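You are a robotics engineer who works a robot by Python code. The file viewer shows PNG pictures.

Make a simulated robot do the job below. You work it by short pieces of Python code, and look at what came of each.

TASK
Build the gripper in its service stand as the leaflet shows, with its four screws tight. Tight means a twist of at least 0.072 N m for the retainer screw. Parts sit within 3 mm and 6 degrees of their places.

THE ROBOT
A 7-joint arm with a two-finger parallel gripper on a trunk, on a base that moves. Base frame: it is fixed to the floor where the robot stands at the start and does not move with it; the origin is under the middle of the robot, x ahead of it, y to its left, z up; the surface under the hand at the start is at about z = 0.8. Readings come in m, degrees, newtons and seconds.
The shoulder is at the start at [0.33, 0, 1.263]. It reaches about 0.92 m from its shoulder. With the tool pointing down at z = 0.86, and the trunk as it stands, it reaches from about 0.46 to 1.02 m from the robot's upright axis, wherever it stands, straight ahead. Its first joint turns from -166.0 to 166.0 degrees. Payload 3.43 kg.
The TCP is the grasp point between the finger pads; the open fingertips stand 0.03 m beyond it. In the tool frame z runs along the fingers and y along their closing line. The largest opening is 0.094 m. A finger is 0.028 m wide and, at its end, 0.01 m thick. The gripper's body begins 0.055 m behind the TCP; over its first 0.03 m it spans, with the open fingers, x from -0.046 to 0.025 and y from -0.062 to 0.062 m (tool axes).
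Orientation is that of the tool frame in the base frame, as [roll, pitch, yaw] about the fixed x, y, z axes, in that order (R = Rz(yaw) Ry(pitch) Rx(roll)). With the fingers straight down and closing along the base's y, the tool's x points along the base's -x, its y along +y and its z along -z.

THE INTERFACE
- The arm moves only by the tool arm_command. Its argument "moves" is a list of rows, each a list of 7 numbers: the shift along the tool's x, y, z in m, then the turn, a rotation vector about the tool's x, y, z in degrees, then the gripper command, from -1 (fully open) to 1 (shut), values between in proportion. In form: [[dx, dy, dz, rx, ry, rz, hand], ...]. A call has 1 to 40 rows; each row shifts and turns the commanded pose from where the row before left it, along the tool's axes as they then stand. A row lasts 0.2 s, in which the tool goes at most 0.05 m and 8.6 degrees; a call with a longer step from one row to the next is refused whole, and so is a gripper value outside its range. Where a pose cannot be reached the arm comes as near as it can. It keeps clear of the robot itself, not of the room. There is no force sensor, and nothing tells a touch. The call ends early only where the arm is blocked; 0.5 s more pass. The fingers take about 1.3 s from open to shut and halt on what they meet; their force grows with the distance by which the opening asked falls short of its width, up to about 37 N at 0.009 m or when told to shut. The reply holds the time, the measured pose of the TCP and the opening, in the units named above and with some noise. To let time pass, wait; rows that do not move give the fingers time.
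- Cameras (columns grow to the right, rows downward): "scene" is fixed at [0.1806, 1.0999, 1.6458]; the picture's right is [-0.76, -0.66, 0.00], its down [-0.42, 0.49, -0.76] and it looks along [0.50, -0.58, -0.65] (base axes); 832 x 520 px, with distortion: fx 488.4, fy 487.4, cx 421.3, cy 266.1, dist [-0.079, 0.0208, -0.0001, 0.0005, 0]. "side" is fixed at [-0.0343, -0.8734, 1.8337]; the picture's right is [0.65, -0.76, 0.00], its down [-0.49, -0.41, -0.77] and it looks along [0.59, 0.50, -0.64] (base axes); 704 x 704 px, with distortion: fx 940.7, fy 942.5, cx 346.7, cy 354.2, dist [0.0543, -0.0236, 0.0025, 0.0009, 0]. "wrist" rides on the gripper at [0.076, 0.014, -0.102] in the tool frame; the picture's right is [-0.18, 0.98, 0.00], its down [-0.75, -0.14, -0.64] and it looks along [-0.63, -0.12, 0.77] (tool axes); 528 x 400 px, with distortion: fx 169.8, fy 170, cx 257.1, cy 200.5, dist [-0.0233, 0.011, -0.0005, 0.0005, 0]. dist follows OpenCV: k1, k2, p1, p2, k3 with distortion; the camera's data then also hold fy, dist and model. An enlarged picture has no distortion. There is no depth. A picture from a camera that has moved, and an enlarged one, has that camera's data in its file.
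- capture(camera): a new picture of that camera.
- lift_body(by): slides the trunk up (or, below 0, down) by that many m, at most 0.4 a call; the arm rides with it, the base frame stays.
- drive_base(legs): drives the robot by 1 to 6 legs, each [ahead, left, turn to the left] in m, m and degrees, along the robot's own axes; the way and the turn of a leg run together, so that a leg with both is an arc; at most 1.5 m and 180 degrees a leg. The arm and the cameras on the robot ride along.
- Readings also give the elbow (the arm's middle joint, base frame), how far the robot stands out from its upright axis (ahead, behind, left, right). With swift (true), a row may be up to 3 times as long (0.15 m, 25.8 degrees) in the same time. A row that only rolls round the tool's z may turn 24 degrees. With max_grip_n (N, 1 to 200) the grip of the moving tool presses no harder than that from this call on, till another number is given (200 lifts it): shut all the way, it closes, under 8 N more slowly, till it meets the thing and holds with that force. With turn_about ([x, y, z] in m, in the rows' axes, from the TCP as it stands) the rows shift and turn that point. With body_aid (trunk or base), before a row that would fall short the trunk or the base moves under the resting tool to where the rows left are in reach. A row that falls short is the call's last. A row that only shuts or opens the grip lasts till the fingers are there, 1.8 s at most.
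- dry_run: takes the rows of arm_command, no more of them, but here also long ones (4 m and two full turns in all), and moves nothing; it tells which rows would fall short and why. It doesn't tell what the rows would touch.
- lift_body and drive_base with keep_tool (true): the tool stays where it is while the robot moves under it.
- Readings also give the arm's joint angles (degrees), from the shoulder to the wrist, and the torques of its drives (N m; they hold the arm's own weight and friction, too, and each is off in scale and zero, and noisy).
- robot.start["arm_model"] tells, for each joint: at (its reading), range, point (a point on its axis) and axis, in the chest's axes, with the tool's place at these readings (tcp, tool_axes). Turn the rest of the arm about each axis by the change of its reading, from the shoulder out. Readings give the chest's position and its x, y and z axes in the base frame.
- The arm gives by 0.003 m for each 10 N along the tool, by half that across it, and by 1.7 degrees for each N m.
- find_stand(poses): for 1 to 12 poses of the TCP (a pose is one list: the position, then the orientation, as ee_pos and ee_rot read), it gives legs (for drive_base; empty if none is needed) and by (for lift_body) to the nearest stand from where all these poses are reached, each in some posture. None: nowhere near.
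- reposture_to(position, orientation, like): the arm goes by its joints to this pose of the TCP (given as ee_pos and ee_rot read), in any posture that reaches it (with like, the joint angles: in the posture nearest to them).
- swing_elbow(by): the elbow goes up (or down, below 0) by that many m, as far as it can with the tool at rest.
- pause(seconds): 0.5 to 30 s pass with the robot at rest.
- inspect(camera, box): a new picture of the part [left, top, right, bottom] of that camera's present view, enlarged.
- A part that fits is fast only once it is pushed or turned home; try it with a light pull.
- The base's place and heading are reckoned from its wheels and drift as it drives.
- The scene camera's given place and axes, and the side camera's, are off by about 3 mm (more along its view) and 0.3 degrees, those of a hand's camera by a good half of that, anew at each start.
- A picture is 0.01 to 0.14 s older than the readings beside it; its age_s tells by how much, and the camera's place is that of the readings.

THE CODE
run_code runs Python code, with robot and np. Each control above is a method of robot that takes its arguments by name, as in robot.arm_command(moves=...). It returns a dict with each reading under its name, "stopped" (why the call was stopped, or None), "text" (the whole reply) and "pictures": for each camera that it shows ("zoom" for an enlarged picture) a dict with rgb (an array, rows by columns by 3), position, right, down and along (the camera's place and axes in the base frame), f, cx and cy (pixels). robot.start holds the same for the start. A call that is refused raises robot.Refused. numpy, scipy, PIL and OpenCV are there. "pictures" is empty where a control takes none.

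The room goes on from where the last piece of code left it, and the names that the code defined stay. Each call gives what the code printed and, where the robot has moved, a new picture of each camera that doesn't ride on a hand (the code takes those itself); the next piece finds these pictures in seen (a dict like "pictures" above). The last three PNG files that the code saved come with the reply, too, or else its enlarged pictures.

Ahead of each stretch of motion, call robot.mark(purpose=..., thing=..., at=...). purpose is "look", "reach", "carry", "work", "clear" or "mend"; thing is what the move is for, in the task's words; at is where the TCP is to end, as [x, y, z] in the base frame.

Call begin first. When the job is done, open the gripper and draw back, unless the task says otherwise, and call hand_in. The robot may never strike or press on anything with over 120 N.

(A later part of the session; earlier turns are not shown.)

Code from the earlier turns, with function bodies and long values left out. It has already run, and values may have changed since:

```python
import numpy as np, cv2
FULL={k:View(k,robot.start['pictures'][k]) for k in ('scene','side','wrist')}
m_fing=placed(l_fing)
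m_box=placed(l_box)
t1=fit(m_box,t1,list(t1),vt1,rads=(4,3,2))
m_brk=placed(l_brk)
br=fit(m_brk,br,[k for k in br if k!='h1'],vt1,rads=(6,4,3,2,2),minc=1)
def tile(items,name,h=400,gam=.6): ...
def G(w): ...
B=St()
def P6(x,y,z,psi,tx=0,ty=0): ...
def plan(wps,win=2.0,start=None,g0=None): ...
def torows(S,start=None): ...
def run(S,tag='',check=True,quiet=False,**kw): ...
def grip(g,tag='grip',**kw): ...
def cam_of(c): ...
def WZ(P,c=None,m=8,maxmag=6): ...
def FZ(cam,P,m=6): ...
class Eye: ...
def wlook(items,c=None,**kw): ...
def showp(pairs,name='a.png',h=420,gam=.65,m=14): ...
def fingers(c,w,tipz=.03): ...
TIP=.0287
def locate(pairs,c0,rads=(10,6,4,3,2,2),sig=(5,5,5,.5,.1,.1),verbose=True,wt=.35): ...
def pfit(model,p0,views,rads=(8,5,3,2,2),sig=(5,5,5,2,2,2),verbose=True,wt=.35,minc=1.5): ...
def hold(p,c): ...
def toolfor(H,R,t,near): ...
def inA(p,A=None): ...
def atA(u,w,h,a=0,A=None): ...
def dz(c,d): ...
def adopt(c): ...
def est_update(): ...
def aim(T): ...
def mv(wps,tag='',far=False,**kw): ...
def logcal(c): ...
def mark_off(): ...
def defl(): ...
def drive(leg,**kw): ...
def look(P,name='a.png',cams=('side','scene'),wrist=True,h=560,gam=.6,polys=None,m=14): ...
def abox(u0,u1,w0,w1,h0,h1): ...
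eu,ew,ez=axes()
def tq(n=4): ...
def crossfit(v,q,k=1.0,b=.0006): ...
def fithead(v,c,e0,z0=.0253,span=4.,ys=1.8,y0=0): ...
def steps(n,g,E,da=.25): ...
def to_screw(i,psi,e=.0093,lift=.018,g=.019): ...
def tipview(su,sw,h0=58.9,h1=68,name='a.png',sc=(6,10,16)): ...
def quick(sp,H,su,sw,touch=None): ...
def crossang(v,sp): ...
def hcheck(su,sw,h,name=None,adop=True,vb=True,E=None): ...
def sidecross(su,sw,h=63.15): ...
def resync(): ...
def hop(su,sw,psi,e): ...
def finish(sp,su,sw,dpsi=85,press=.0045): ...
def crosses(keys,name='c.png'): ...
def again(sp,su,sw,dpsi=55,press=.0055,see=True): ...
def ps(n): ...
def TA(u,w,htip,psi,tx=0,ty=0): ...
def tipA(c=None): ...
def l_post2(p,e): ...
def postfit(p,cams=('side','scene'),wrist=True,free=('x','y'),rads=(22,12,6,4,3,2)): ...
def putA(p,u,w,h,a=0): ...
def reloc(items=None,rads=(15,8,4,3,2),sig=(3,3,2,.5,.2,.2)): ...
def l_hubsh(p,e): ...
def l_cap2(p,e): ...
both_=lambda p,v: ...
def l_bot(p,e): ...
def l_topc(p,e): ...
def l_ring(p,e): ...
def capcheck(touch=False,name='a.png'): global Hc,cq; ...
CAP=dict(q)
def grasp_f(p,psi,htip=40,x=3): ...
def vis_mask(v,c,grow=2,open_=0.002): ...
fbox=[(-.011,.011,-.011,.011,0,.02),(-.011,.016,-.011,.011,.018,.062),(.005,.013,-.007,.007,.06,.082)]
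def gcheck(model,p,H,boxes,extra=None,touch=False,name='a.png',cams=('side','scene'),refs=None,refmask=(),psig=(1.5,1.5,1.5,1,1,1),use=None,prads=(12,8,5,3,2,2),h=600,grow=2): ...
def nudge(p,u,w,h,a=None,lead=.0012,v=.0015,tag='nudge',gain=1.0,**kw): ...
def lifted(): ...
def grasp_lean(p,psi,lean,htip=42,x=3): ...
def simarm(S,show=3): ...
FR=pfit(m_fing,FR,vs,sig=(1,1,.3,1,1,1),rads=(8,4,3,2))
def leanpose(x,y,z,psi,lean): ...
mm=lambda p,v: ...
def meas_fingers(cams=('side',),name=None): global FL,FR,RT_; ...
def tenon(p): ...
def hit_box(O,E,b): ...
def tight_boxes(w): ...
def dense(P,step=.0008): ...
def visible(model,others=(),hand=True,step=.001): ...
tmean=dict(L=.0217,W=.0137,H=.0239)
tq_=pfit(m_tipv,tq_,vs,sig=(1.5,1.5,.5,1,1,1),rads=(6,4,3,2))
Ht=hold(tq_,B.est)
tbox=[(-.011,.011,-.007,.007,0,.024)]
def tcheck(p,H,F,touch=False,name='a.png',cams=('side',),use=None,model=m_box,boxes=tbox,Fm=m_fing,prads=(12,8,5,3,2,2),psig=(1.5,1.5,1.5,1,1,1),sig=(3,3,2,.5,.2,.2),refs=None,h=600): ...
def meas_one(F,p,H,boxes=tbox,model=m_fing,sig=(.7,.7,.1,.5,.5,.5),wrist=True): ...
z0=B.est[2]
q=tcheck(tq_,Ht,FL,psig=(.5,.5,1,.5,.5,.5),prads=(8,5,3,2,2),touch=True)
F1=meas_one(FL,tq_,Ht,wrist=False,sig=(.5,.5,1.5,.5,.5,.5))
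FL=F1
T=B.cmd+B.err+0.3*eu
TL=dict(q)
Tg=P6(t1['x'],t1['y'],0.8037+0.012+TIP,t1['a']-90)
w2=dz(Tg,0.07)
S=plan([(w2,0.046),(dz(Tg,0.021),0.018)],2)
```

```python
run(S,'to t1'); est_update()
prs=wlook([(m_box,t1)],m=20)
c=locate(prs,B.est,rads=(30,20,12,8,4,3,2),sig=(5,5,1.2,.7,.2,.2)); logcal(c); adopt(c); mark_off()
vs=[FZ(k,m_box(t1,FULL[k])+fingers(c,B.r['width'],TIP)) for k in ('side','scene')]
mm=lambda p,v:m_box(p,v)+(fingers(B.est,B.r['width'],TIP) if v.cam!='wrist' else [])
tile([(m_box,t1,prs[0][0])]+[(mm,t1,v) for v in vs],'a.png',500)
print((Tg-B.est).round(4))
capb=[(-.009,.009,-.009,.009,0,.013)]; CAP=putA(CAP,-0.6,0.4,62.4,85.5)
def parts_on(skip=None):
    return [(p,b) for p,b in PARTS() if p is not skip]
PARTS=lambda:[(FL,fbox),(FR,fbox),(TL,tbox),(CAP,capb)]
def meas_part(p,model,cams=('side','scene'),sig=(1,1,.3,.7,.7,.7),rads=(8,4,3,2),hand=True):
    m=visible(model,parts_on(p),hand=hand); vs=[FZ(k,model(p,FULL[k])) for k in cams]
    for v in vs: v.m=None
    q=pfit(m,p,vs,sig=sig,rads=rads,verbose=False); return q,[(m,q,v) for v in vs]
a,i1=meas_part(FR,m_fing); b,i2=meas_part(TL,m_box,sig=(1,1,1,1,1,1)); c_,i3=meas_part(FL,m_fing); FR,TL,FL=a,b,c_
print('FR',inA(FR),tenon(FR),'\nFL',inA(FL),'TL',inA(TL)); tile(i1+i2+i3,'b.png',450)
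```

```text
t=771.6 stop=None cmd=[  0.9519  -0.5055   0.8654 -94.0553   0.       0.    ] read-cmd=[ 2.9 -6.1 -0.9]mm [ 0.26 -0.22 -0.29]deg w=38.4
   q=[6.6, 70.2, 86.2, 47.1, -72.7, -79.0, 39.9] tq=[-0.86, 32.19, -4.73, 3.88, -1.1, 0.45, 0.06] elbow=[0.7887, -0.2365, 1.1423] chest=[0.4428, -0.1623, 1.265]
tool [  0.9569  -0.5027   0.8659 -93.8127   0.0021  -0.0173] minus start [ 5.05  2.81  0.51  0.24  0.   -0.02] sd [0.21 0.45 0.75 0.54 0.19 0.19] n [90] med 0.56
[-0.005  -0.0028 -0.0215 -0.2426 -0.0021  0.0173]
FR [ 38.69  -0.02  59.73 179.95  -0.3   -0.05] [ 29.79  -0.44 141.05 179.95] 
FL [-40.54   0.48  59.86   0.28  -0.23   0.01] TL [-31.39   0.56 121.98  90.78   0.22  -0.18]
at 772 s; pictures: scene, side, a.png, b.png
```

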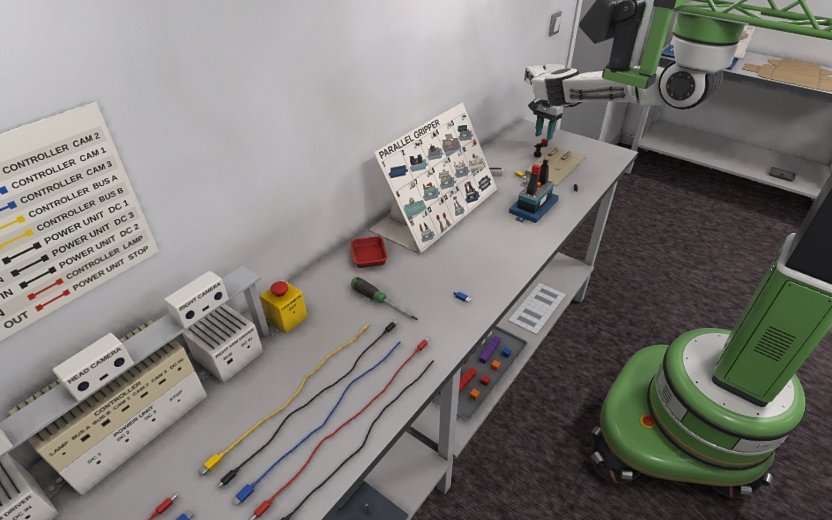

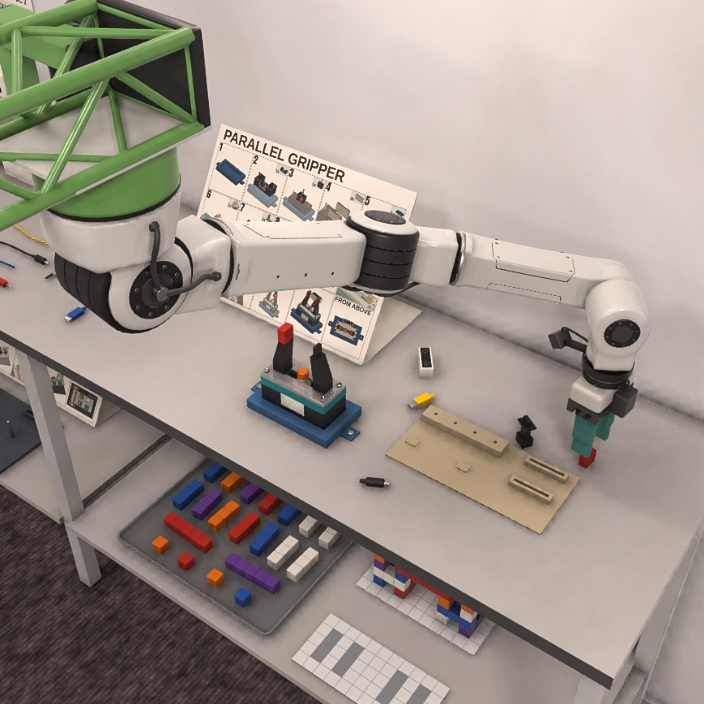

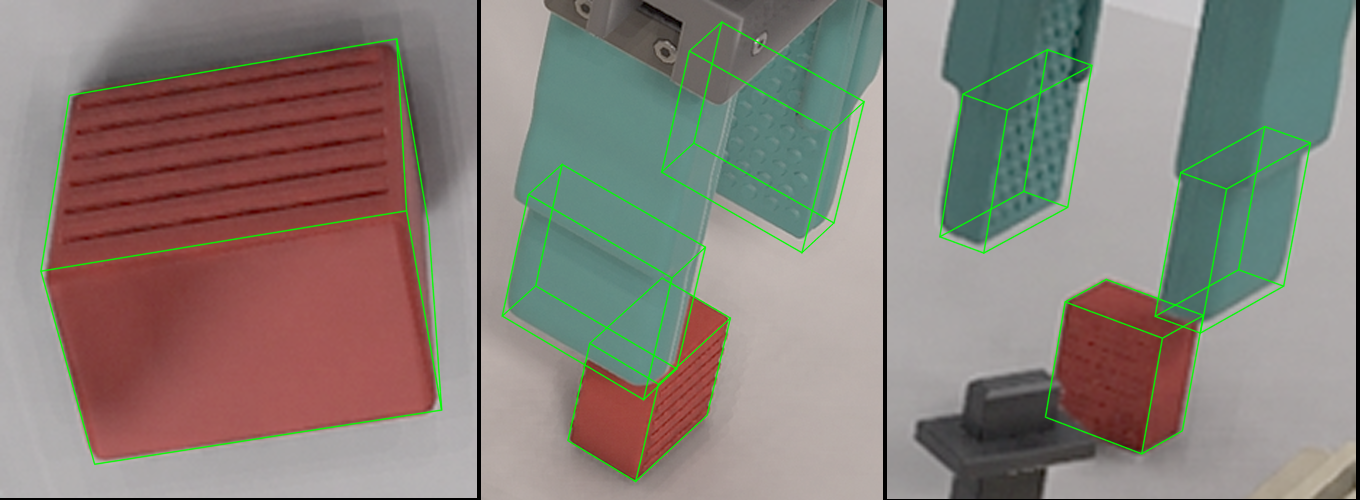

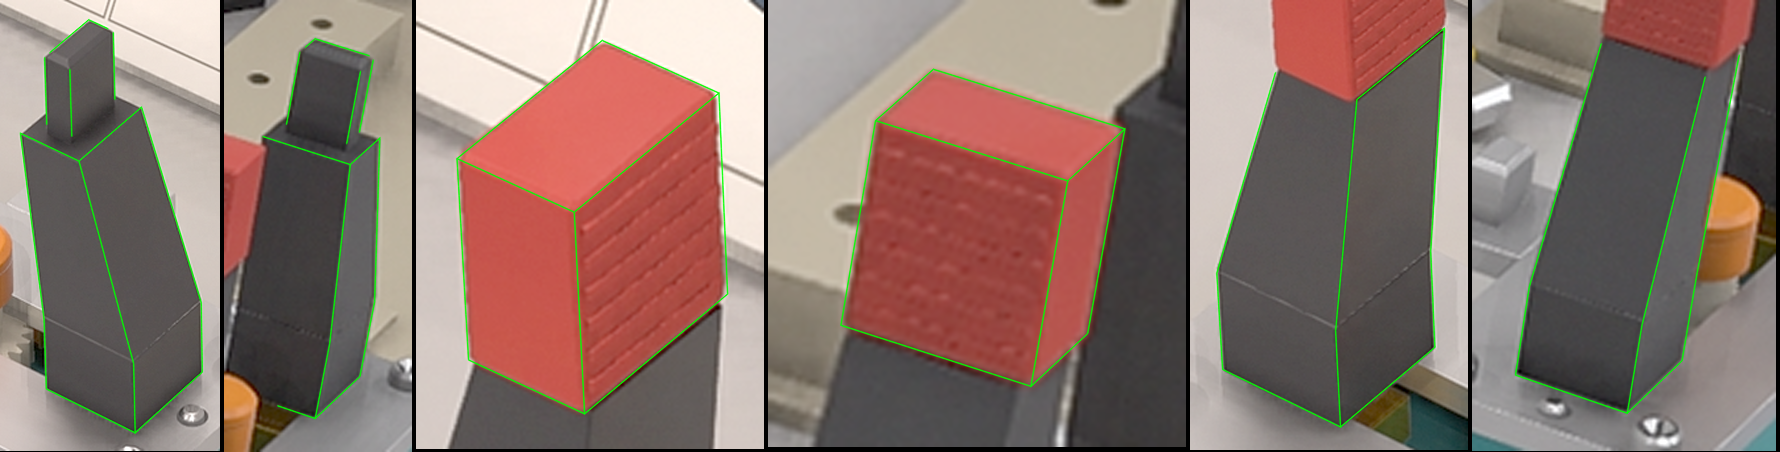

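```python
T=Tg.copy(); T[:2]+=0.12*(B.est-Tg)[:2]
mv([(dz(T,0.013),0.005),(dz(T,0.005),0.007),(T,0.004)],'down on t1',win=1.5,quiet=True)
prs=wlook([(m_box,t1)],m=14)
c=locate(prs,B.est,rads=(15,8,4,3,2),sig=(2,2,1,.5,.1,.1)); logcal(c); adopt(c); mark_off(); print((Tg-B.est).round(4))
grip(1.0)
t1q=dict(t1); t1q.update(tmean); t1q['x']=B.est[0]
vs=[WZ(m_box(t1q,Eye(cam_of(B.est)[0])),m=14)]+[FZ(k,m_box(t1q,FULL[k])) for k in('side','scene')]
for v in vs: v.m=None
brbox=[(-.011,.011,-.009,.009,0,.016),(-.007,.007,-.005,.005,0,.04),(-.014,.014,-.009,.009,.0375,.042),(-.008,.008,-.0035,.0035,.04,.051)]
m_=visible(m_box,[(br,brbox)])
tq_=pfit(m_,t1q,vs,sig=(1.5,1.5,.5,1,.5,.5),rads=(10,6,4,3,2))
Ht=hold(tq_,B.est); print(Ht[1]*1000)
tile([(m_,tq_,v) for v in vs],'a.png',500)
```

```text
tool [  0.9528  -0.5052   0.8451 -93.9048  -0.0009  -0.0044] minus start [ 0.27 -0.03  0.73  0.15 -0.   -0.  ] sd [0.12 0.34 0.57 0.42 0.1  0.1 ] n [89] med 0.74
[-0.0009 -0.0003 -0.0007 -0.1505  0.0009  0.0044]
t=774.2 stop=None cmd=[  0.9528  -0.5052   0.8451 -94.2978  -0.0021   0.0173] read-cmd=[ -3.  -10.6  -1.9]mm [ 0.2  -0.21 -0.2 ]deg w=21.2
   q=[7.9, 69.4, 88.5, 44.8, -74.2, -76.2, 40.8] tq=[-0.24, 31.64, -4.75, 3.53, -1.25, 0.36, 0.06] elbow=[0.7824, -0.2432, 1.133] chest=[0.4426, -0.1613, 1.2636]
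part [ 0.953  -0.5055  0.8045 -3.6585  0.2388 -0.004 ] minus start [ 0.24 -0.03  0.1   0.4   0.24 -0.  ] sd [0.13 0.15 0.24 0.58 0.38 0.37] n [111, 19, 68] med 0.34
[-0.322   0.2623 40.5858]
at 774 s; pictures: scene, side, a.png
```

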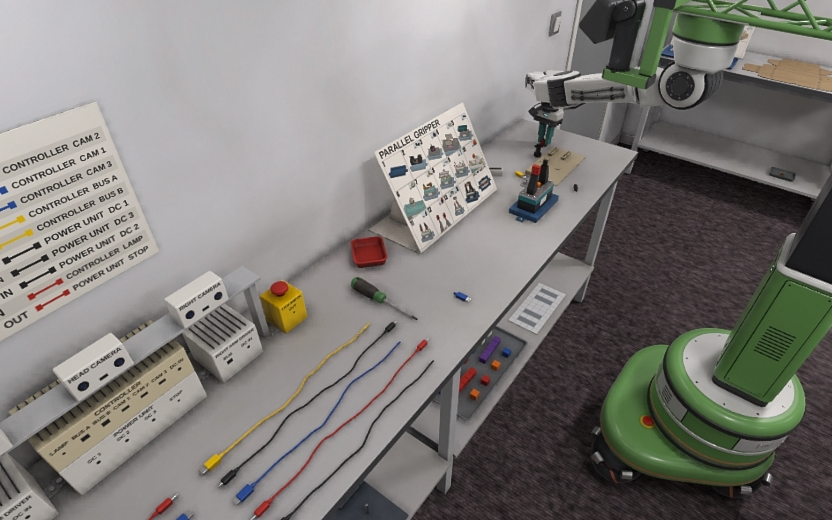

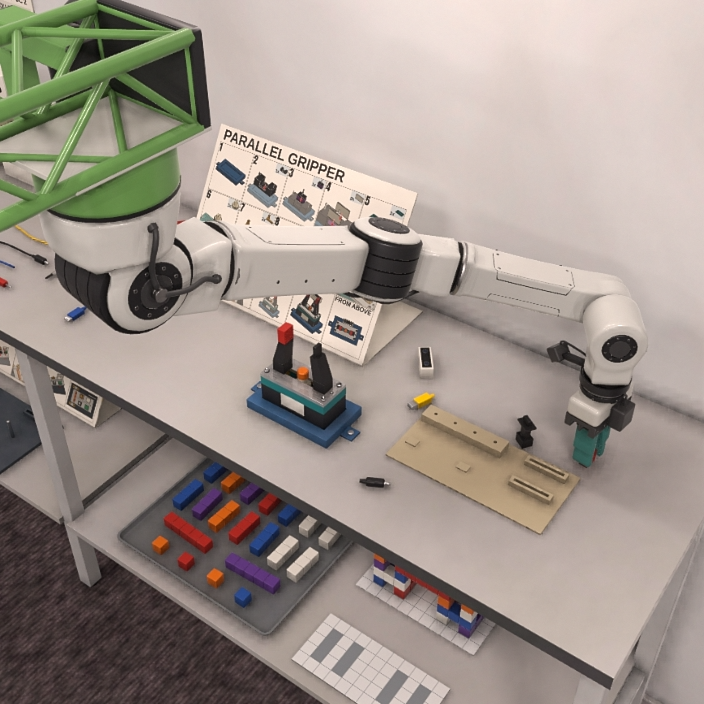

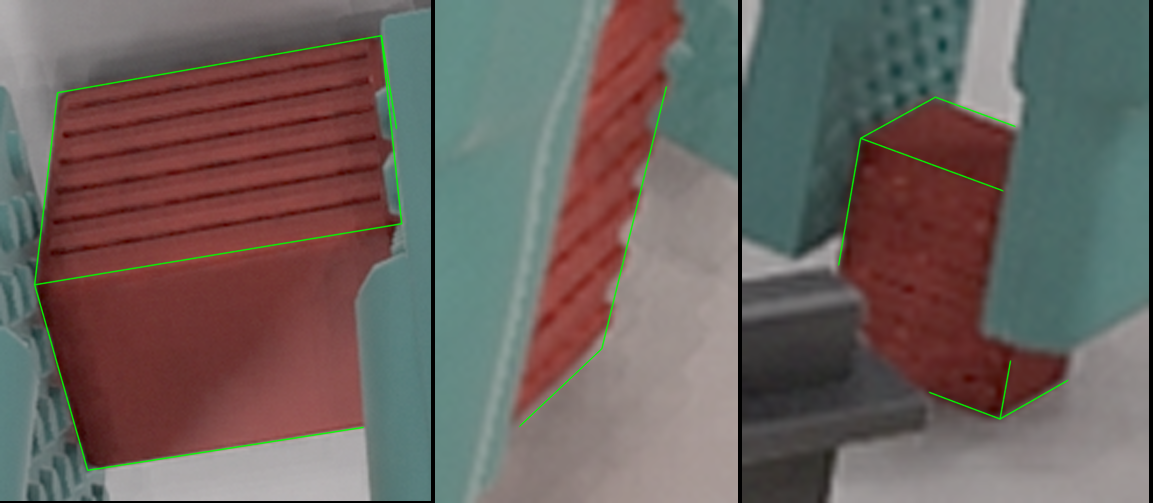

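```python
tu,tw_,th,ta=tenon(FR); ta-=180
T=toolfor(Ht,*atA(tu,tw_,th+6.5,90+ta),-85); print(T)
robot.mark(purpose='carry',thing='second red tip onto the right finger',at=[float(x) for x in dz(T,-0.026)[:3]])
w1=dz(B.est,0.06); w1[0]-=0.01; w2=P6(0.83,-0.32,T[2]+0.002,-89); w3=dz(T,0.012); w3[1]-=0.012
mv([(w1,0.028),(w2,0.046),(w3,0.045),(dz(T,0.004),0.01),(T,0.004)],'t1 to tenon',far=True)
OCC=[(FL,fbox),(FR,fbox),(TL,tbox),(CAP,capb)]
q=tcheck(tq_,Ht,FR,psig=(1,1,1,.5,.5,.5),prads=(8,5,3,2,2),sig=(5,5,3,.5,.2,.2)); print(tenon(FR)); showp(B.prs,'b.png')
```

```text
[  0.7616  -0.1375   1.0018 -85.799   -0.2386  -0.0191]
t=777.6 stop=None cmd=[  0.7616  -0.1375   1.0018 -85.799   -0.2386  -0.0191] read-cmd=[-3.2 -7.7 -0.8]mm [ 0.2   0.05 -0.1 ]deg w=21.2
   q=[-65.4, 79.9, 93.8, 127.6, -79.7, -92.8, 24.2] tq=[0.24, 19.43, -6.35, 2.52, -1.2, 0.39, 0.0] elbow=[0.6258, 0.1566, 1.194] chest=[0.442, -0.1621, 1.2608]
tool [  0.7569  -0.1387   1.0017 -85.3801  -0.2661  -0.0286] minus start [-4.64 -1.14 -0.13  0.42 -0.03 -0.01] sd [0.46 0.45 0.71 0.18 0.17 0.18] n [194, 43] med 0.37
tool [  0.7567  -0.1387   1.0014 -85.2414  -0.2728  -0.1635] minus start [-0.22 -0.04 -0.29  0.14 -0.01 -0.13] sd [0.16 0.34 0.49 0.13 0.14 0.09] n [195, 43, 203] med 0.36
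part [ 0.7571 -0.139   0.9612  5.1625 -0.077  -0.1228] minus start [-0.01  0.21  0.41  0.16 -0.03  0.02] sd [0.12 0.11 0.14 0.4  0.35 0.36] n [109, 57] med 0.41
part [ 30.41  -5.28 147.54  90.67  -0.08  -0.12] by hand [ 30.61  -5.28 147.13  90.51  -0.05  -0.14]
[ 29.79  -0.44 141.05 179.95]
at 778 s; pictures: scene, side, a.png, b.png
```

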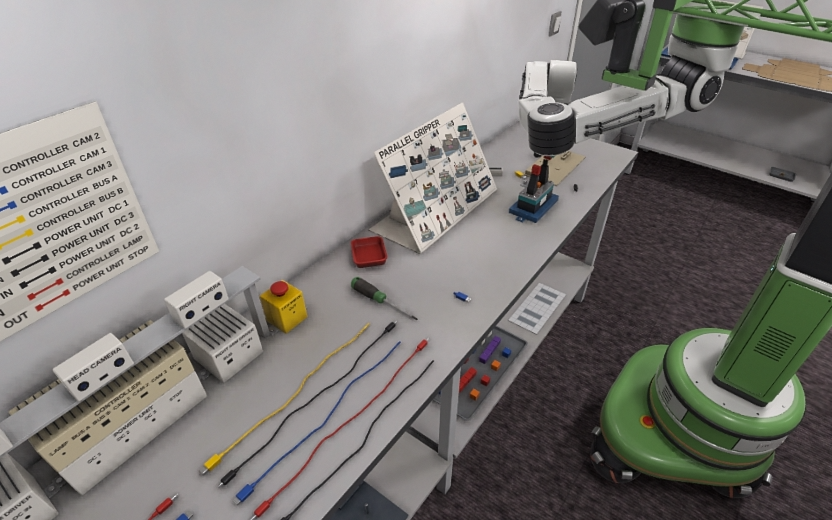

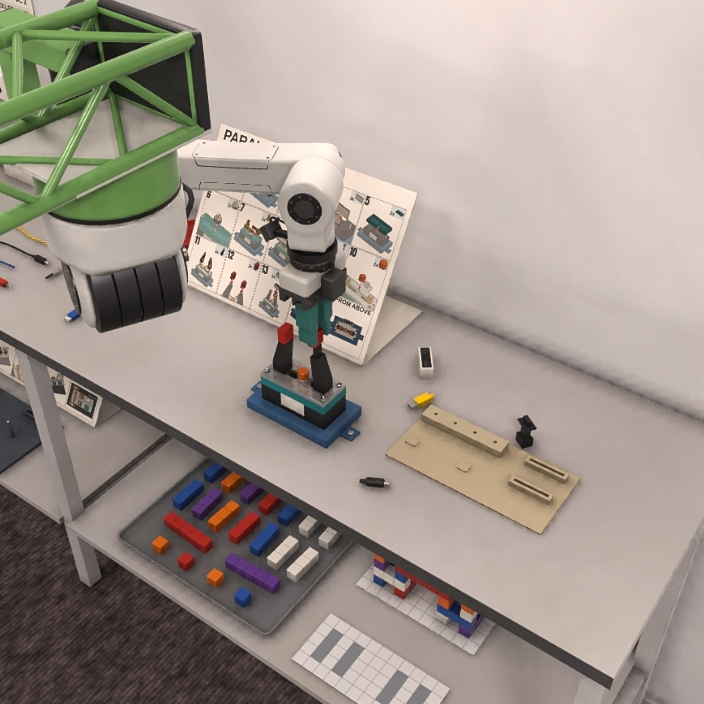

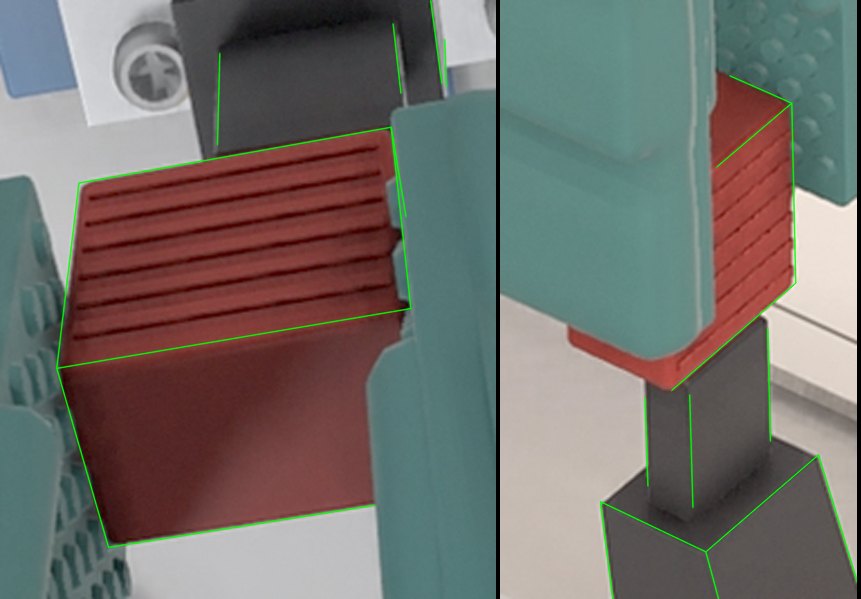

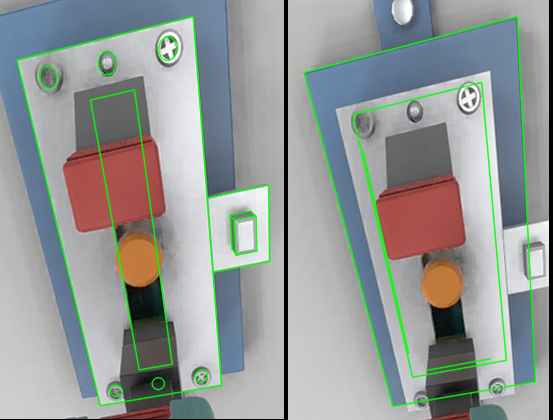

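```python
tq_=q; Ht=hold(q,B.est)
nudge(tq_,tu,tw_,th+2.6,90+ta,v=.002,gain=.88)
q=tcheck(tq_,Ht,FR,psig=(.5,.5,.5,.5,.5,.5),prads=(5,3,2,2)); print(tenon(FR))
```

```text
t=778.9 stop=None cmd=[  0.7609  -0.1378   0.9975 -86.519   -0.2386  -0.0191] read-cmd=[ 0.4 -8.3 -2.9]mm [ 0.42  0.05 -0.09]deg w=21.2
   q=[-65.2, 79.6, 94.4, 126.7, -79.0, -92.5, 25.4] tq=[-0.07, 19.42, -6.72, 2.65, -1.26, 0.46, 0.04] elbow=[0.628, 0.1534, 1.1941] chest=[0.442, -0.1621, 1.2608]
tool [  0.7605  -0.1384   0.9966 -85.8437  -0.2866  -0.18  ] minus start [-0.4  -0.55 -0.9   0.12 -0.01 -0.02] sd [0.43 0.42 0.69 0.18 0.17 0.18] n [189, 47] med 0.37
tool [  0.7605  -0.1384   0.9961 -85.7028  -0.2743  -0.2303] minus start [-0.02 -0.04 -0.51  0.14  0.01 -0.05] sd [0.15 0.32 0.47 0.12 0.14 0.09] n [190, 46, 223] med 0.31
part [ 0.7609 -0.1387  0.9559  4.8065 -0.0755 -0.1907] minus start [ 0.    0.02 -0.    0.11  0.01  0.  ] sd [0.12 0.11 0.14 0.4  0.34 0.36] n [109, 57] med 0.41
part [ 30.41  -1.43 142.23  90.31  -0.08  -0.19] by hand [ 30.42  -1.43 142.24  90.2   -0.08  -0.19]
[ 29.79  -0.44 141.05 179.95]
at 779 s; pictures: scene, side, a.png
```

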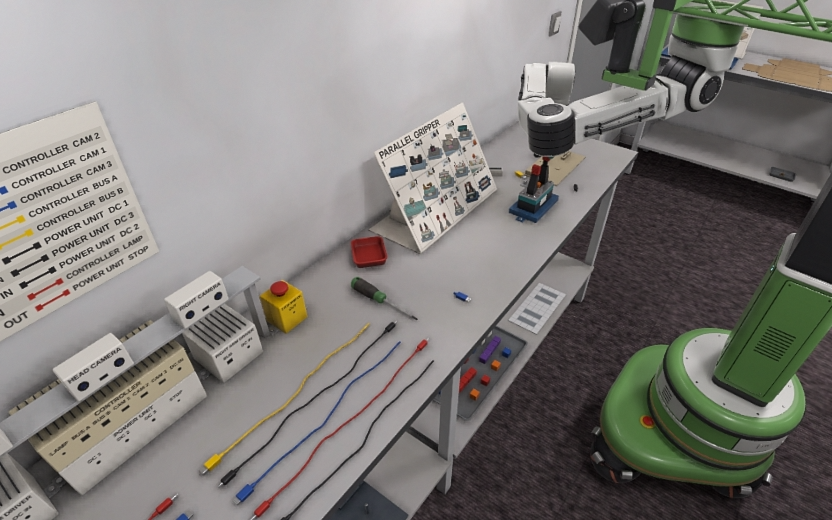

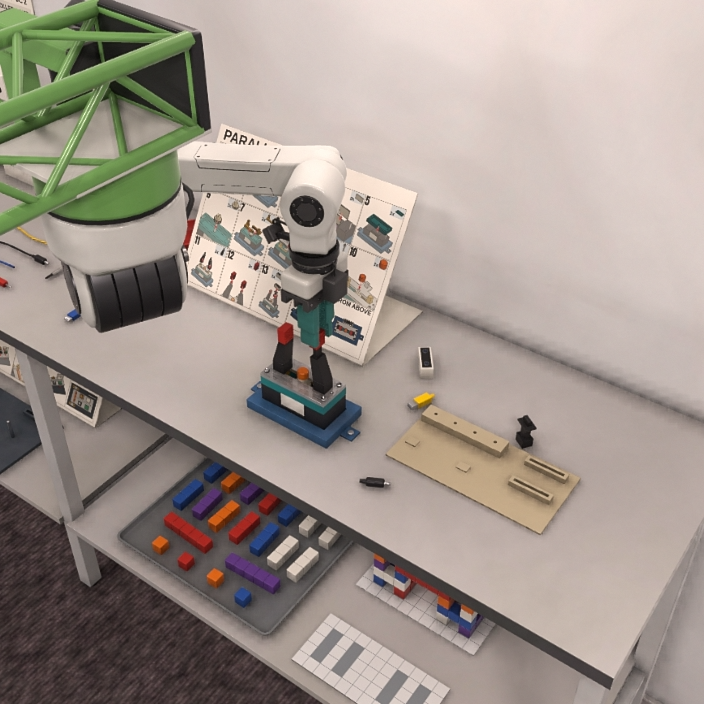

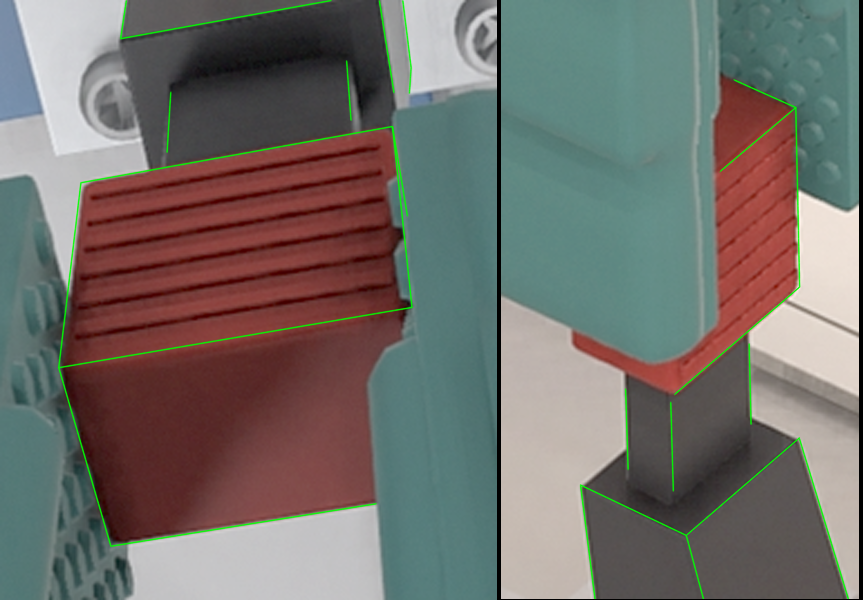

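```python
T=B.est-0.3*eu+0.9*ew
mv([(T,0.0006),(dz(T,-0.002),0.001),(dz(T,-0.007),0.0017)],'tip down',win=1)
print(defl().round(1)); q=tcheck(tq_,Ht,FR,psig=(.5,.5,.5,.5,.5,.5),prads=(5,3,2,2),touch=True)
F1=meas_one(FR,tq_,Ht,wrist=False); print(inA(F1),tenon(F1))
```

```text
t=781.0 stop=None cmd=[  0.7614  -0.1381   0.9891 -86.519   -0.2386  -0.0191] read-cmd=[ 0.4 -8.  -1.9]mm [ 0.42  0.05 -0.19]deg w=21.2
   q=[-65.2, 79.0, 95.2, 126.5, -78.0, -92.2, 25.5] tq=[-0.16, 19.35, -6.33, 3.37, -1.51, 0.52, 0.09] elbow=[0.6227, 0.1538, 1.1851] chest=[0.442, -0.1621, 1.2606]
[ 0.4 -0.8 -0.3  0.   0.  -0.1]
tool [  0.7608  -0.1387   0.9894 -85.7619  -0.261   -0.2327] minus start [-0.6  -0.65  0.34 -0.06  0.01 -0.  ] sd [0.42 0.41 0.69 0.18 0.17 0.18] n [181, 45] med 0.36
tool [  0.761   -0.1385   0.9884 -85.7377  -0.2987  -0.1576] minus start [ 0.24  0.24 -1.04  0.02 -0.04  0.08] sd [0.16 0.31 0.45 0.13 0.14 0.1 ] n [181, 47, 195] med 0.36
pressed back by [-0.36 -0.4  -0.7 ]
part [ 0.7614 -0.1387  0.9484  4.7582 -0.0918 -0.1272] minus start [ 0.05  0.11  0.15  0.09  0.01 -0.01] sd [0.12 0.1  0.14 0.4  0.35 0.37] n [108, 57] med 0.39
part [ 30.4   -0.92 134.69  90.26  -0.09  -0.13] by hand [ 30.51  -0.98 134.54  90.17  -0.1   -0.12]
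part [ 0.763  -0.1471  0.8734 94.5181 -0.4942 -0.2824] minus start [ 0.01 -0.23 -0.01  0.07 -0.2  -0.23] sd [0.2  0.19 0.1  0.4  0.26 0.23] n [240] med 0.22
[  38.91   -0.03   59.72 -179.98   -0.49   -0.28] [  30.34   -0.74  141.08 -179.98]
at 781 s; pictures: scene, side, a.png, b.png
```

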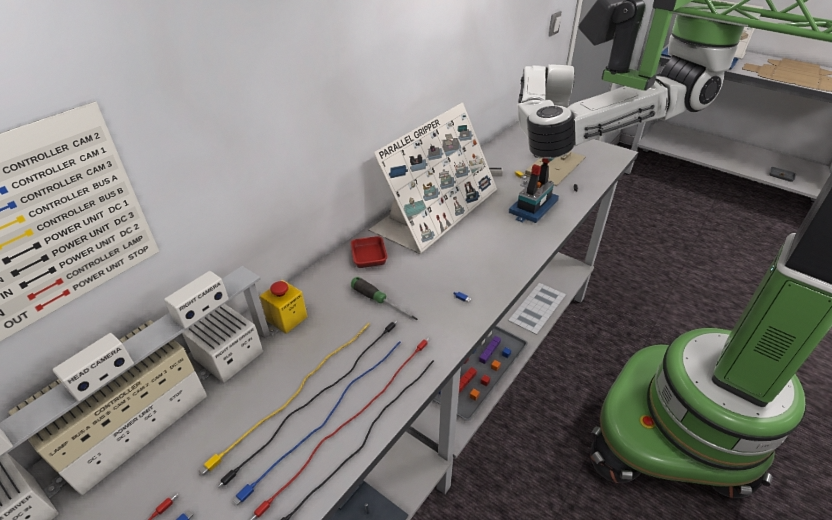

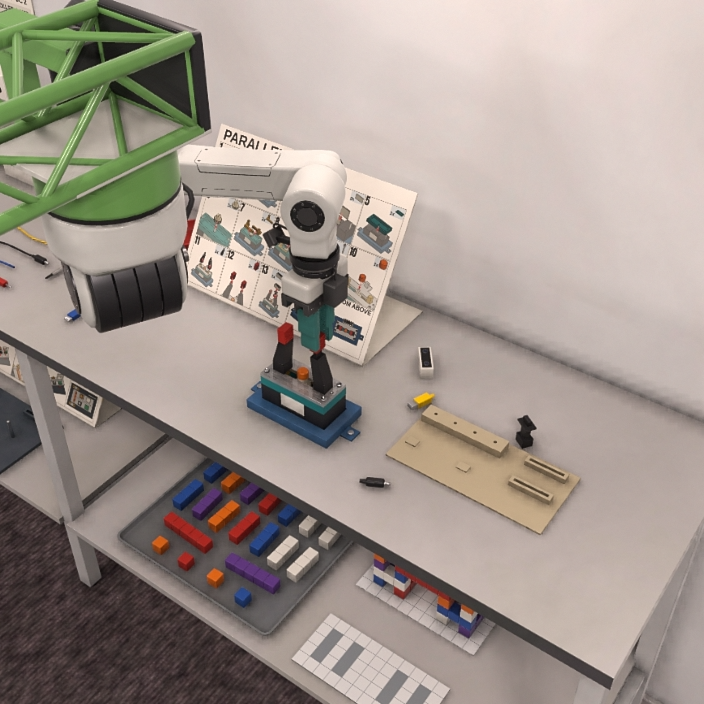

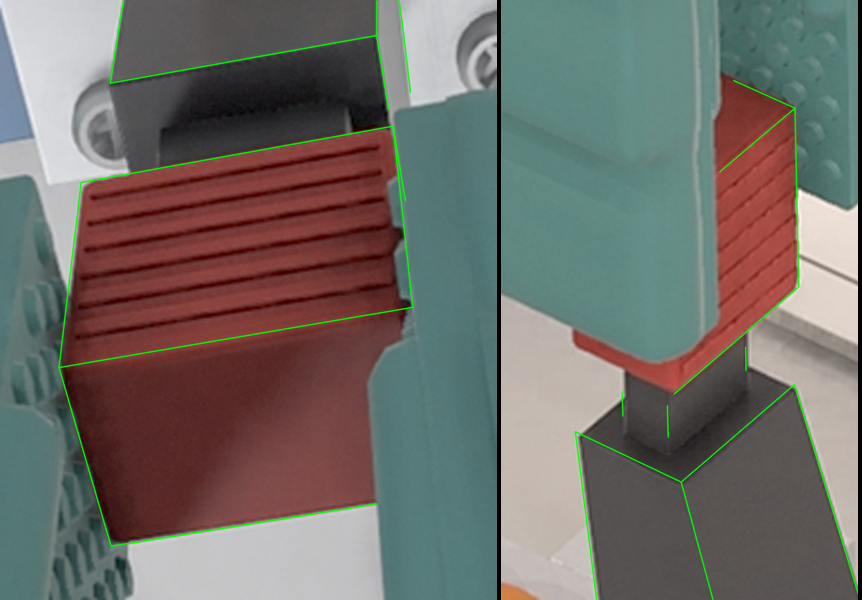

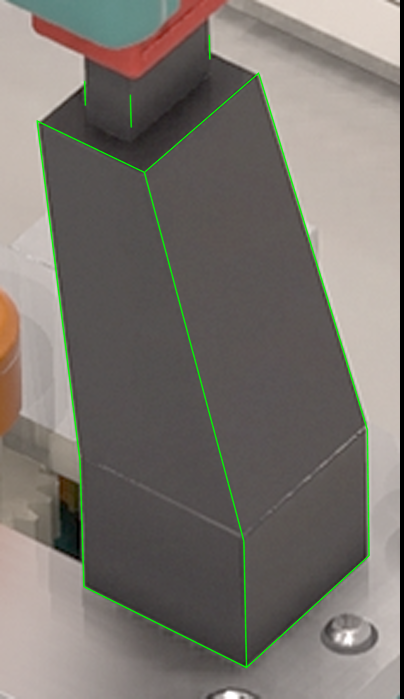

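```python
adopt(B.est); mark_off(); FR=F1
T=B.est+0.1*eu+0.6*ew
robot.mark(purpose='work',thing='press second red tip home',at=[float(x) for x in dz(T,-0.0127)[:3]])
mv([(dz(T,-0.006),0.0025),(dz(T,-0.0202),0.0022)],'tip home',win=1)
print(defl().round(1)); q=tcheck(tq_,Ht,FR,psig=(.5,.5,1,.5,.5,.5),prads=(8,5,3,2,2),touch=True)
F1=meas_one(FR,tq_,Ht,wrist=False); print(inA(F1),tenon(F1))
```

```text
t=783.0 stop=None cmd=[  0.7616  -0.1385   0.9682 -86.519   -0.2386  -0.0191] read-cmd=[ 0.3 -6.8  5.7]mm [ 0.42 -0.05 -0.2 ]deg w=21.2
   q=[-65.5, 77.8, 96.9, 125.8, -76.1, -91.3, 26.2] tq=[-0.09, 16.0, -0.15, 1.64, 0.65, 0.58, 0.0] elbow=[0.6222, 0.1528, 1.1775] chest=[0.4415, -0.162, 1.2613]
[-0.8  0.9  6.4 -0.  -0.1 -0. ]
tool [  0.762   -0.1388   0.9759 -85.7994  -0.2849  -0.1883] minus start [ 0.44 -0.27  1.31 -0.06  0.01 -0.03] sd [0.38 0.38 0.68 0.19 0.17 0.18] n [176, 47] med 0.37
tool [  0.7611  -0.138    0.9753 -86.1287  -0.4644  -0.4722] minus start [-0.96  0.74 -0.63 -0.33 -0.18 -0.28] sd [0.15 0.3  0.46 0.16 0.15 0.11] n [172, 45, 173] med 0.52
pressed back by [-0.52  0.47  7.05]
part [ 0.7617 -0.1386  0.9349  4.3298 -0.1966 -0.4483] minus start [ 0.03 -0.1  -0.15  0.05  0.09 -0.03] sd [0.12 0.11 0.15 0.4  0.35 0.36] n [110, 50] med 0.49
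part [ 30.34  -0.62 121.25  89.83  -0.2   -0.45] by hand [ 30.24  -0.64 121.39  89.78  -0.29  -0.42]
part [ 0.7634 -0.148   0.8734 94.6907 -0.3753 -0.1694] minus start [ 0.4  -0.98 -0.01  0.17  0.12  0.11] sd [0.2  0.2  0.1  0.4  0.36 0.34] n [219] med 0.26
[  39.92    0.29   59.71 -179.81   -0.38   -0.17] [  31.19   -0.27  141.05 -179.81]
at 783 s; pictures: scene, side, a.png, b.png
```

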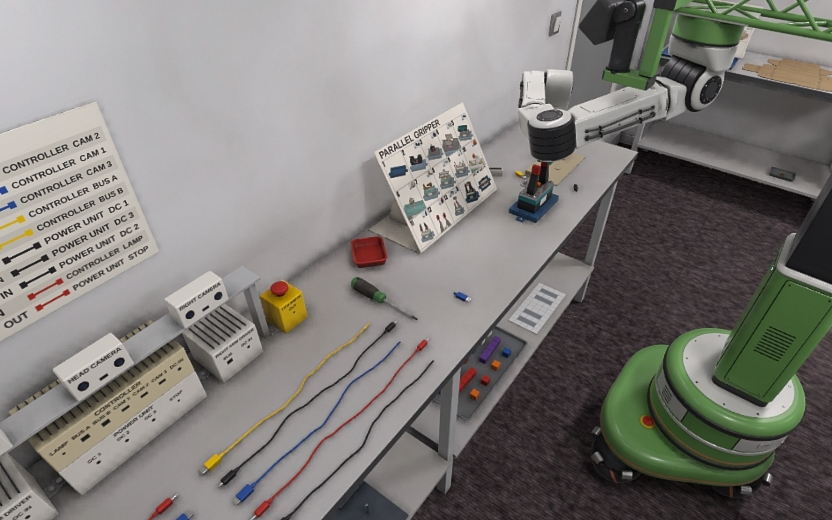

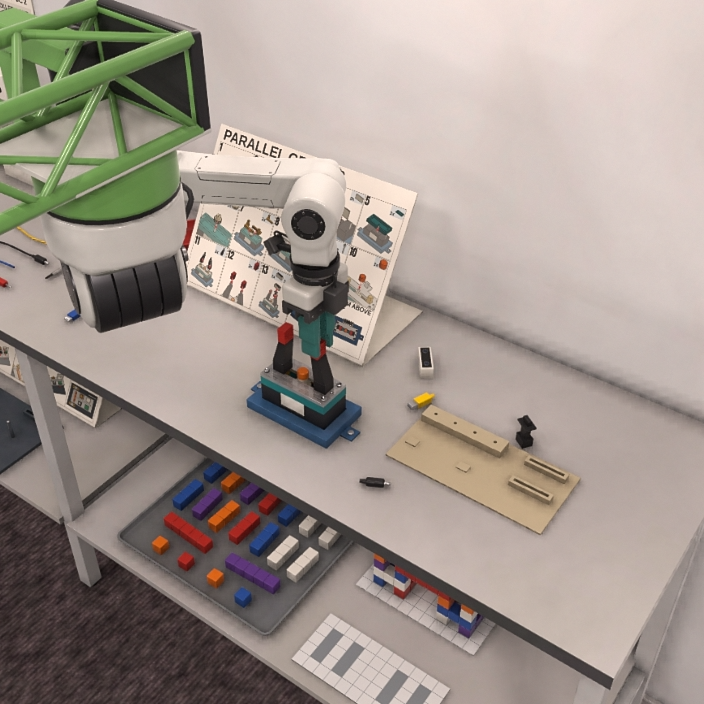

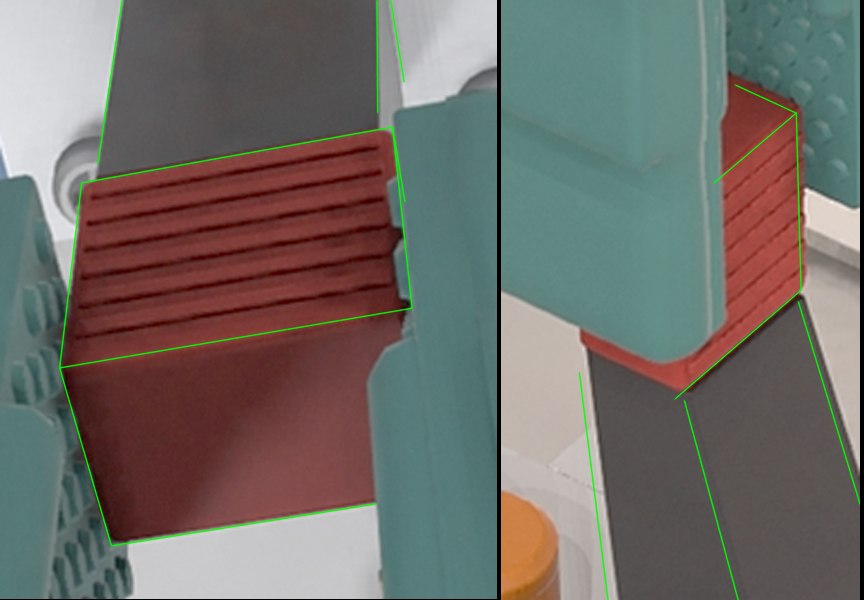

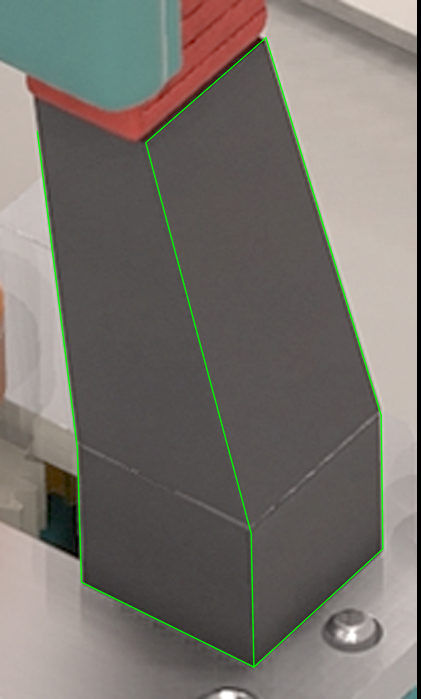

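```python
FR=F1
q=tcheck(tq_,Ht,FR,psig=(.5,.5,1,.5,.5,.5),prads=(8,5,3,2,2),touch=True); z0=B.est[2]
T=B.cmd+B.err-0.3*eu; T[2]=z0+0.0016
mv([(T,0.003)],'light pull',win=1)
print(defl().round(1)); F1=meas_one(FR,tq_,Ht,wrist=False,sig=(.7,.5,1.5,.5,.5,.5)); print(inA(F1),tenon(F1))
q=tcheck(tq_,Ht,F1,psig=(.5,.5,1,.5,.5,.5),prads=(8,5,3,2,2),touch=True)
```

```text
tool [  0.762   -0.1388   0.9759 -85.8038  -0.2874  -0.1929] minus start [ 0.43 -0.27  1.32 -0.07  0.01 -0.04] sd [0.38 0.37 0.68 0.19 0.17 0.18] n [176, 47] med 0.37
tool [  0.7617  -0.1388   0.9755 -85.8066  -0.2598  -0.3303] minus start [-0.29  0.02 -0.36 -0.    0.03 -0.14] sd [0.17 0.32 0.46 0.14 0.16 0.11] n [175, 46, 148] med 0.36
pressed back by [ 0.14 -0.25  7.33]
part [ 0.7623 -0.1389  0.9356  4.6939 -0.1985 -0.2588] minus start [ 0.02  0.1   0.22  0.1  -0.12  0.03] sd [0.12 0.11 0.14 0.4  0.35 0.37] n [109, 57] med 0.46
part [ 30.75  -0.1  121.89  90.2   -0.2   -0.26] by hand [ 30.85  -0.13 121.67  90.1   -0.08  -0.29]
t=784.1 stop=None cmd=[  0.7616  -0.1382   0.9771 -86.519   -0.2386  -0.0191] read-cmd=[ 1.7 -7.5  0.5]mm [ 0.42  0.05 -0.09]deg w=21.2
   q=[-65.4, 78.0, 97.2, 125.7, -76.1, -90.9, 26.1] tq=[-0.03, 20.22, -6.58, 3.22, -1.34, 0.24, 0.06] elbow=[0.6228, 0.1537, 1.185] chest=[0.4431, -0.1616, 1.2661]
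[ 0.1 -0.3  1.1 -0.1 -0.1  0.1]
part [ 0.7633 -0.148   0.8735 94.7468 -0.4057 -0.1688] minus start [-0.04  0.07  0.08  0.06 -0.03  0.  ] sd [0.42 0.37 0.52 0.4  0.31 0.24] n [218] med 0.21
[  39.85    0.26   59.79 -179.75   -0.41   -0.17] [  31.12   -0.36  141.13 -179.75]
tool [  0.7622  -0.1386   0.9786 -85.795   -0.2978  -0.1745] minus start [ 0.6  -0.35  0.39 -0.06  0.   -0.02] sd [0.38 0.38 0.68 0.19 0.17 0.18] n [176, 48] med 0.35
tool [  0.762   -0.1386   0.9784 -85.7623  -0.2363  -0.2861] minus start [-0.21 -0.07 -0.23  0.03  0.06 -0.11] sd [0.16 0.29 0.43 0.13 0.14 0.11] n [176, 49, 173] med 0.35
pressed back by [ 0.4  -0.42  1.23]
part [ 0.7625 -0.1389  0.9382  4.7339 -0.0575 -0.234 ] minus start [ 0.01  0.05  0.03  0.09 -0.01  0.02] sd [0.12 0.11 0.14 0.4  0.35 0.36] n [105, 57] med 0.38
part [ 30.68   0.09 124.53  90.24  -0.06  -0.23] by hand [ 30.73   0.08 124.5   90.14  -0.05  -0.25]
at 784 s; pictures: scene, side, b.png, a.png
```

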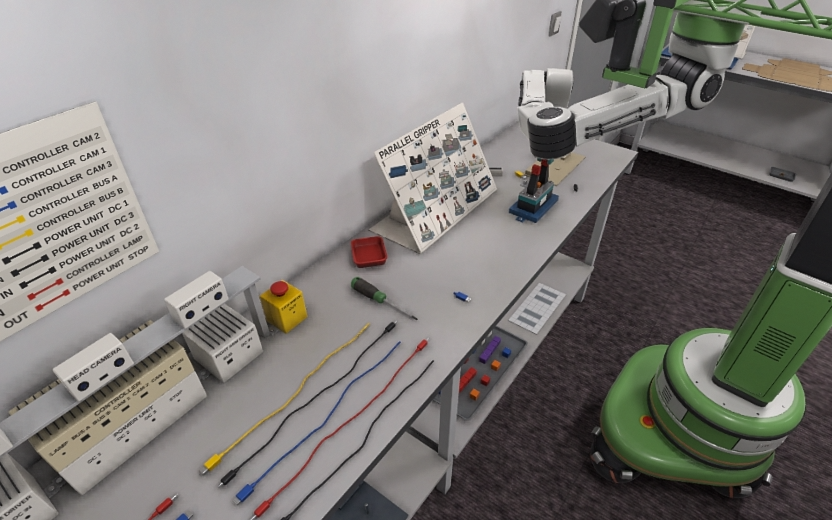

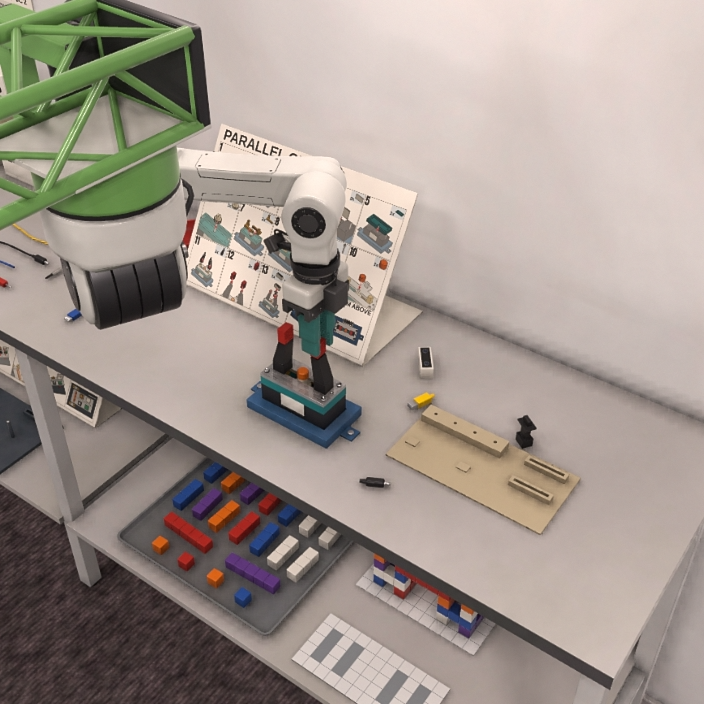

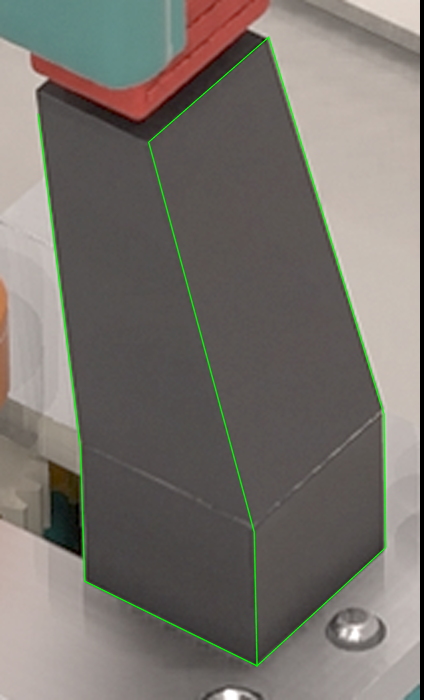

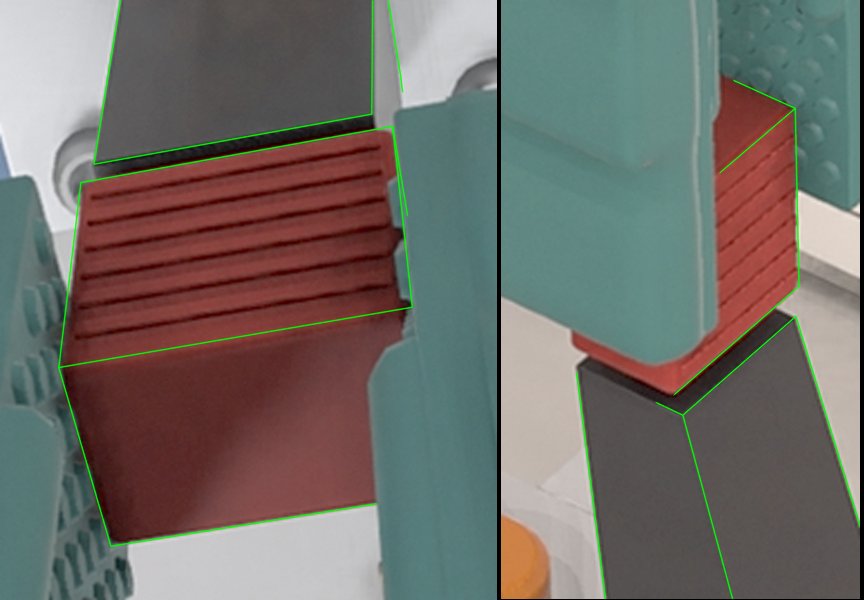

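```python
FR=F1
T=B.cmd+B.err; T[2]=z0-0.0018
TR=dict(q); TR['z']-=0.0026
robot.mark(purpose='clear',thing='second red tip',at=[float(x) for x in dz(T,0.03)[:3]])
S=np.array([np.r_[aim(T),1.0],np.r_[aim(T),1.0],np.r_[aim(T),G(0.036)]]); run(S,'let go t1',quiet=True); est_update(); print(B.r['width'])
Tg=P6(br['x'],br['y'],0.8037+0.027+TIP,br['a']-180)
robot.mark(purpose='reach',thing='camera bracket',at=[float(x) for x in Tg[:3]])
w1=dz(B.est+8*eu,0.028); w1b=w1+50*eu; w1b[3]-=5; w2=dz(Tg,0.06); w2[:2]+=[-0.01,0.012]
B.err=np.zeros(6)
S=plan([(w1,0.014),(w1b,0.04),(w2,0.046),(dz(Tg,0.02),0.016)],2); simarm(S)
run(S,'to bracket'); est_update()
prs=wlook([(m_brk,br)],m=20)
c=locate(prs,B.est,rads=(30,20,12,8,4,3,2),sig=(5,5,1.2,.7,.2,.2)); logcal(c); adopt(c); mark_off()
vs=[FZ(k,m_brk(br,FULL[k])+fingers(c,B.r['width'],TIP)) for k in ('side','scene')]
mm=lambda p,v:m_brk(p,v)+(fingers(B.est,B.r['width'],TIP) if v.cam!='wrist' else [])
tile([(m_brk,br,prs[0][0])]+[(mm,br,v) for v in vs],'a.png',600)
print((Tg-B.est).round(4))
```

```text
0.0363
0 [  0.762  -0.139   0.977 -86.424] elbow [0.616 0.158 1.186] wrist [ 0.762 -0.138  1.182] q [-67.  78.  97. 126. -76. -91.  27.]
3 [  0.767  -0.181   1.    -89.382] elbow [0.66  0.133 1.195] wrist [ 0.767 -0.18   1.205] q [-59.  79.  94. 126. -79. -93.  23.]
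6 [   0.833   -0.287    0.965 -104.262] elbow [0.749 0.033 1.18 ] wrist [ 0.833 -0.286  1.17 ] q [-38.  77.  94. 108. -76. -90.  34.]
9 [   0.907   -0.386    0.923 -119.043] elbow [ 0.793 -0.079  1.168] wrist [ 0.907 -0.386  1.128] q [-18.  75.  94.  83. -76. -85.  54.]
12 [   0.927   -0.411    0.883 -121.173] elbow [ 0.794 -0.115  1.15 ] wrist [ 0.927 -0.411  1.088] q [-13.  72.  94.  73. -74. -81.  60.]
13 [   0.928   -0.412    0.879 -121.173] elbow [ 0.794 -0.117  1.149] wrist [ 0.928 -0.412  1.084] q [-12.  72.  94.  72. -74. -81.  61.]
t=788.3 stop=None cmd=[   0.9275   -0.4122    0.8794 -121.1728    0.        0.    ] read-cmd=[ 2.9 -8.4  2.1]mm [ 0.17 -0.14 -0.03]deg w=36.3
   q=[-11.4, 72.3, 93.5, 71.1, -74.2, -81.0, 60.4] tq=[-0.27, 28.11, -7.05, 3.88, -1.12, 0.46, 0.07] elbow=[0.7929, -0.1245, 1.147] chest=[0.4429, -0.1615, 1.2626]
tool [   0.9298   -0.4123    0.881  -120.7583    0.0255   -0.0724] minus start [ 2.25 -0.08  1.64  0.41  0.03 -0.07] sd [0.28 0.3  0.67 0.36 0.17 0.16] n [237] med 0.56
[-0.0022  0.0001 -0.0216 -0.4145 -0.0255  0.0724]
at 788 s; pictures: scene, side, a.png
```

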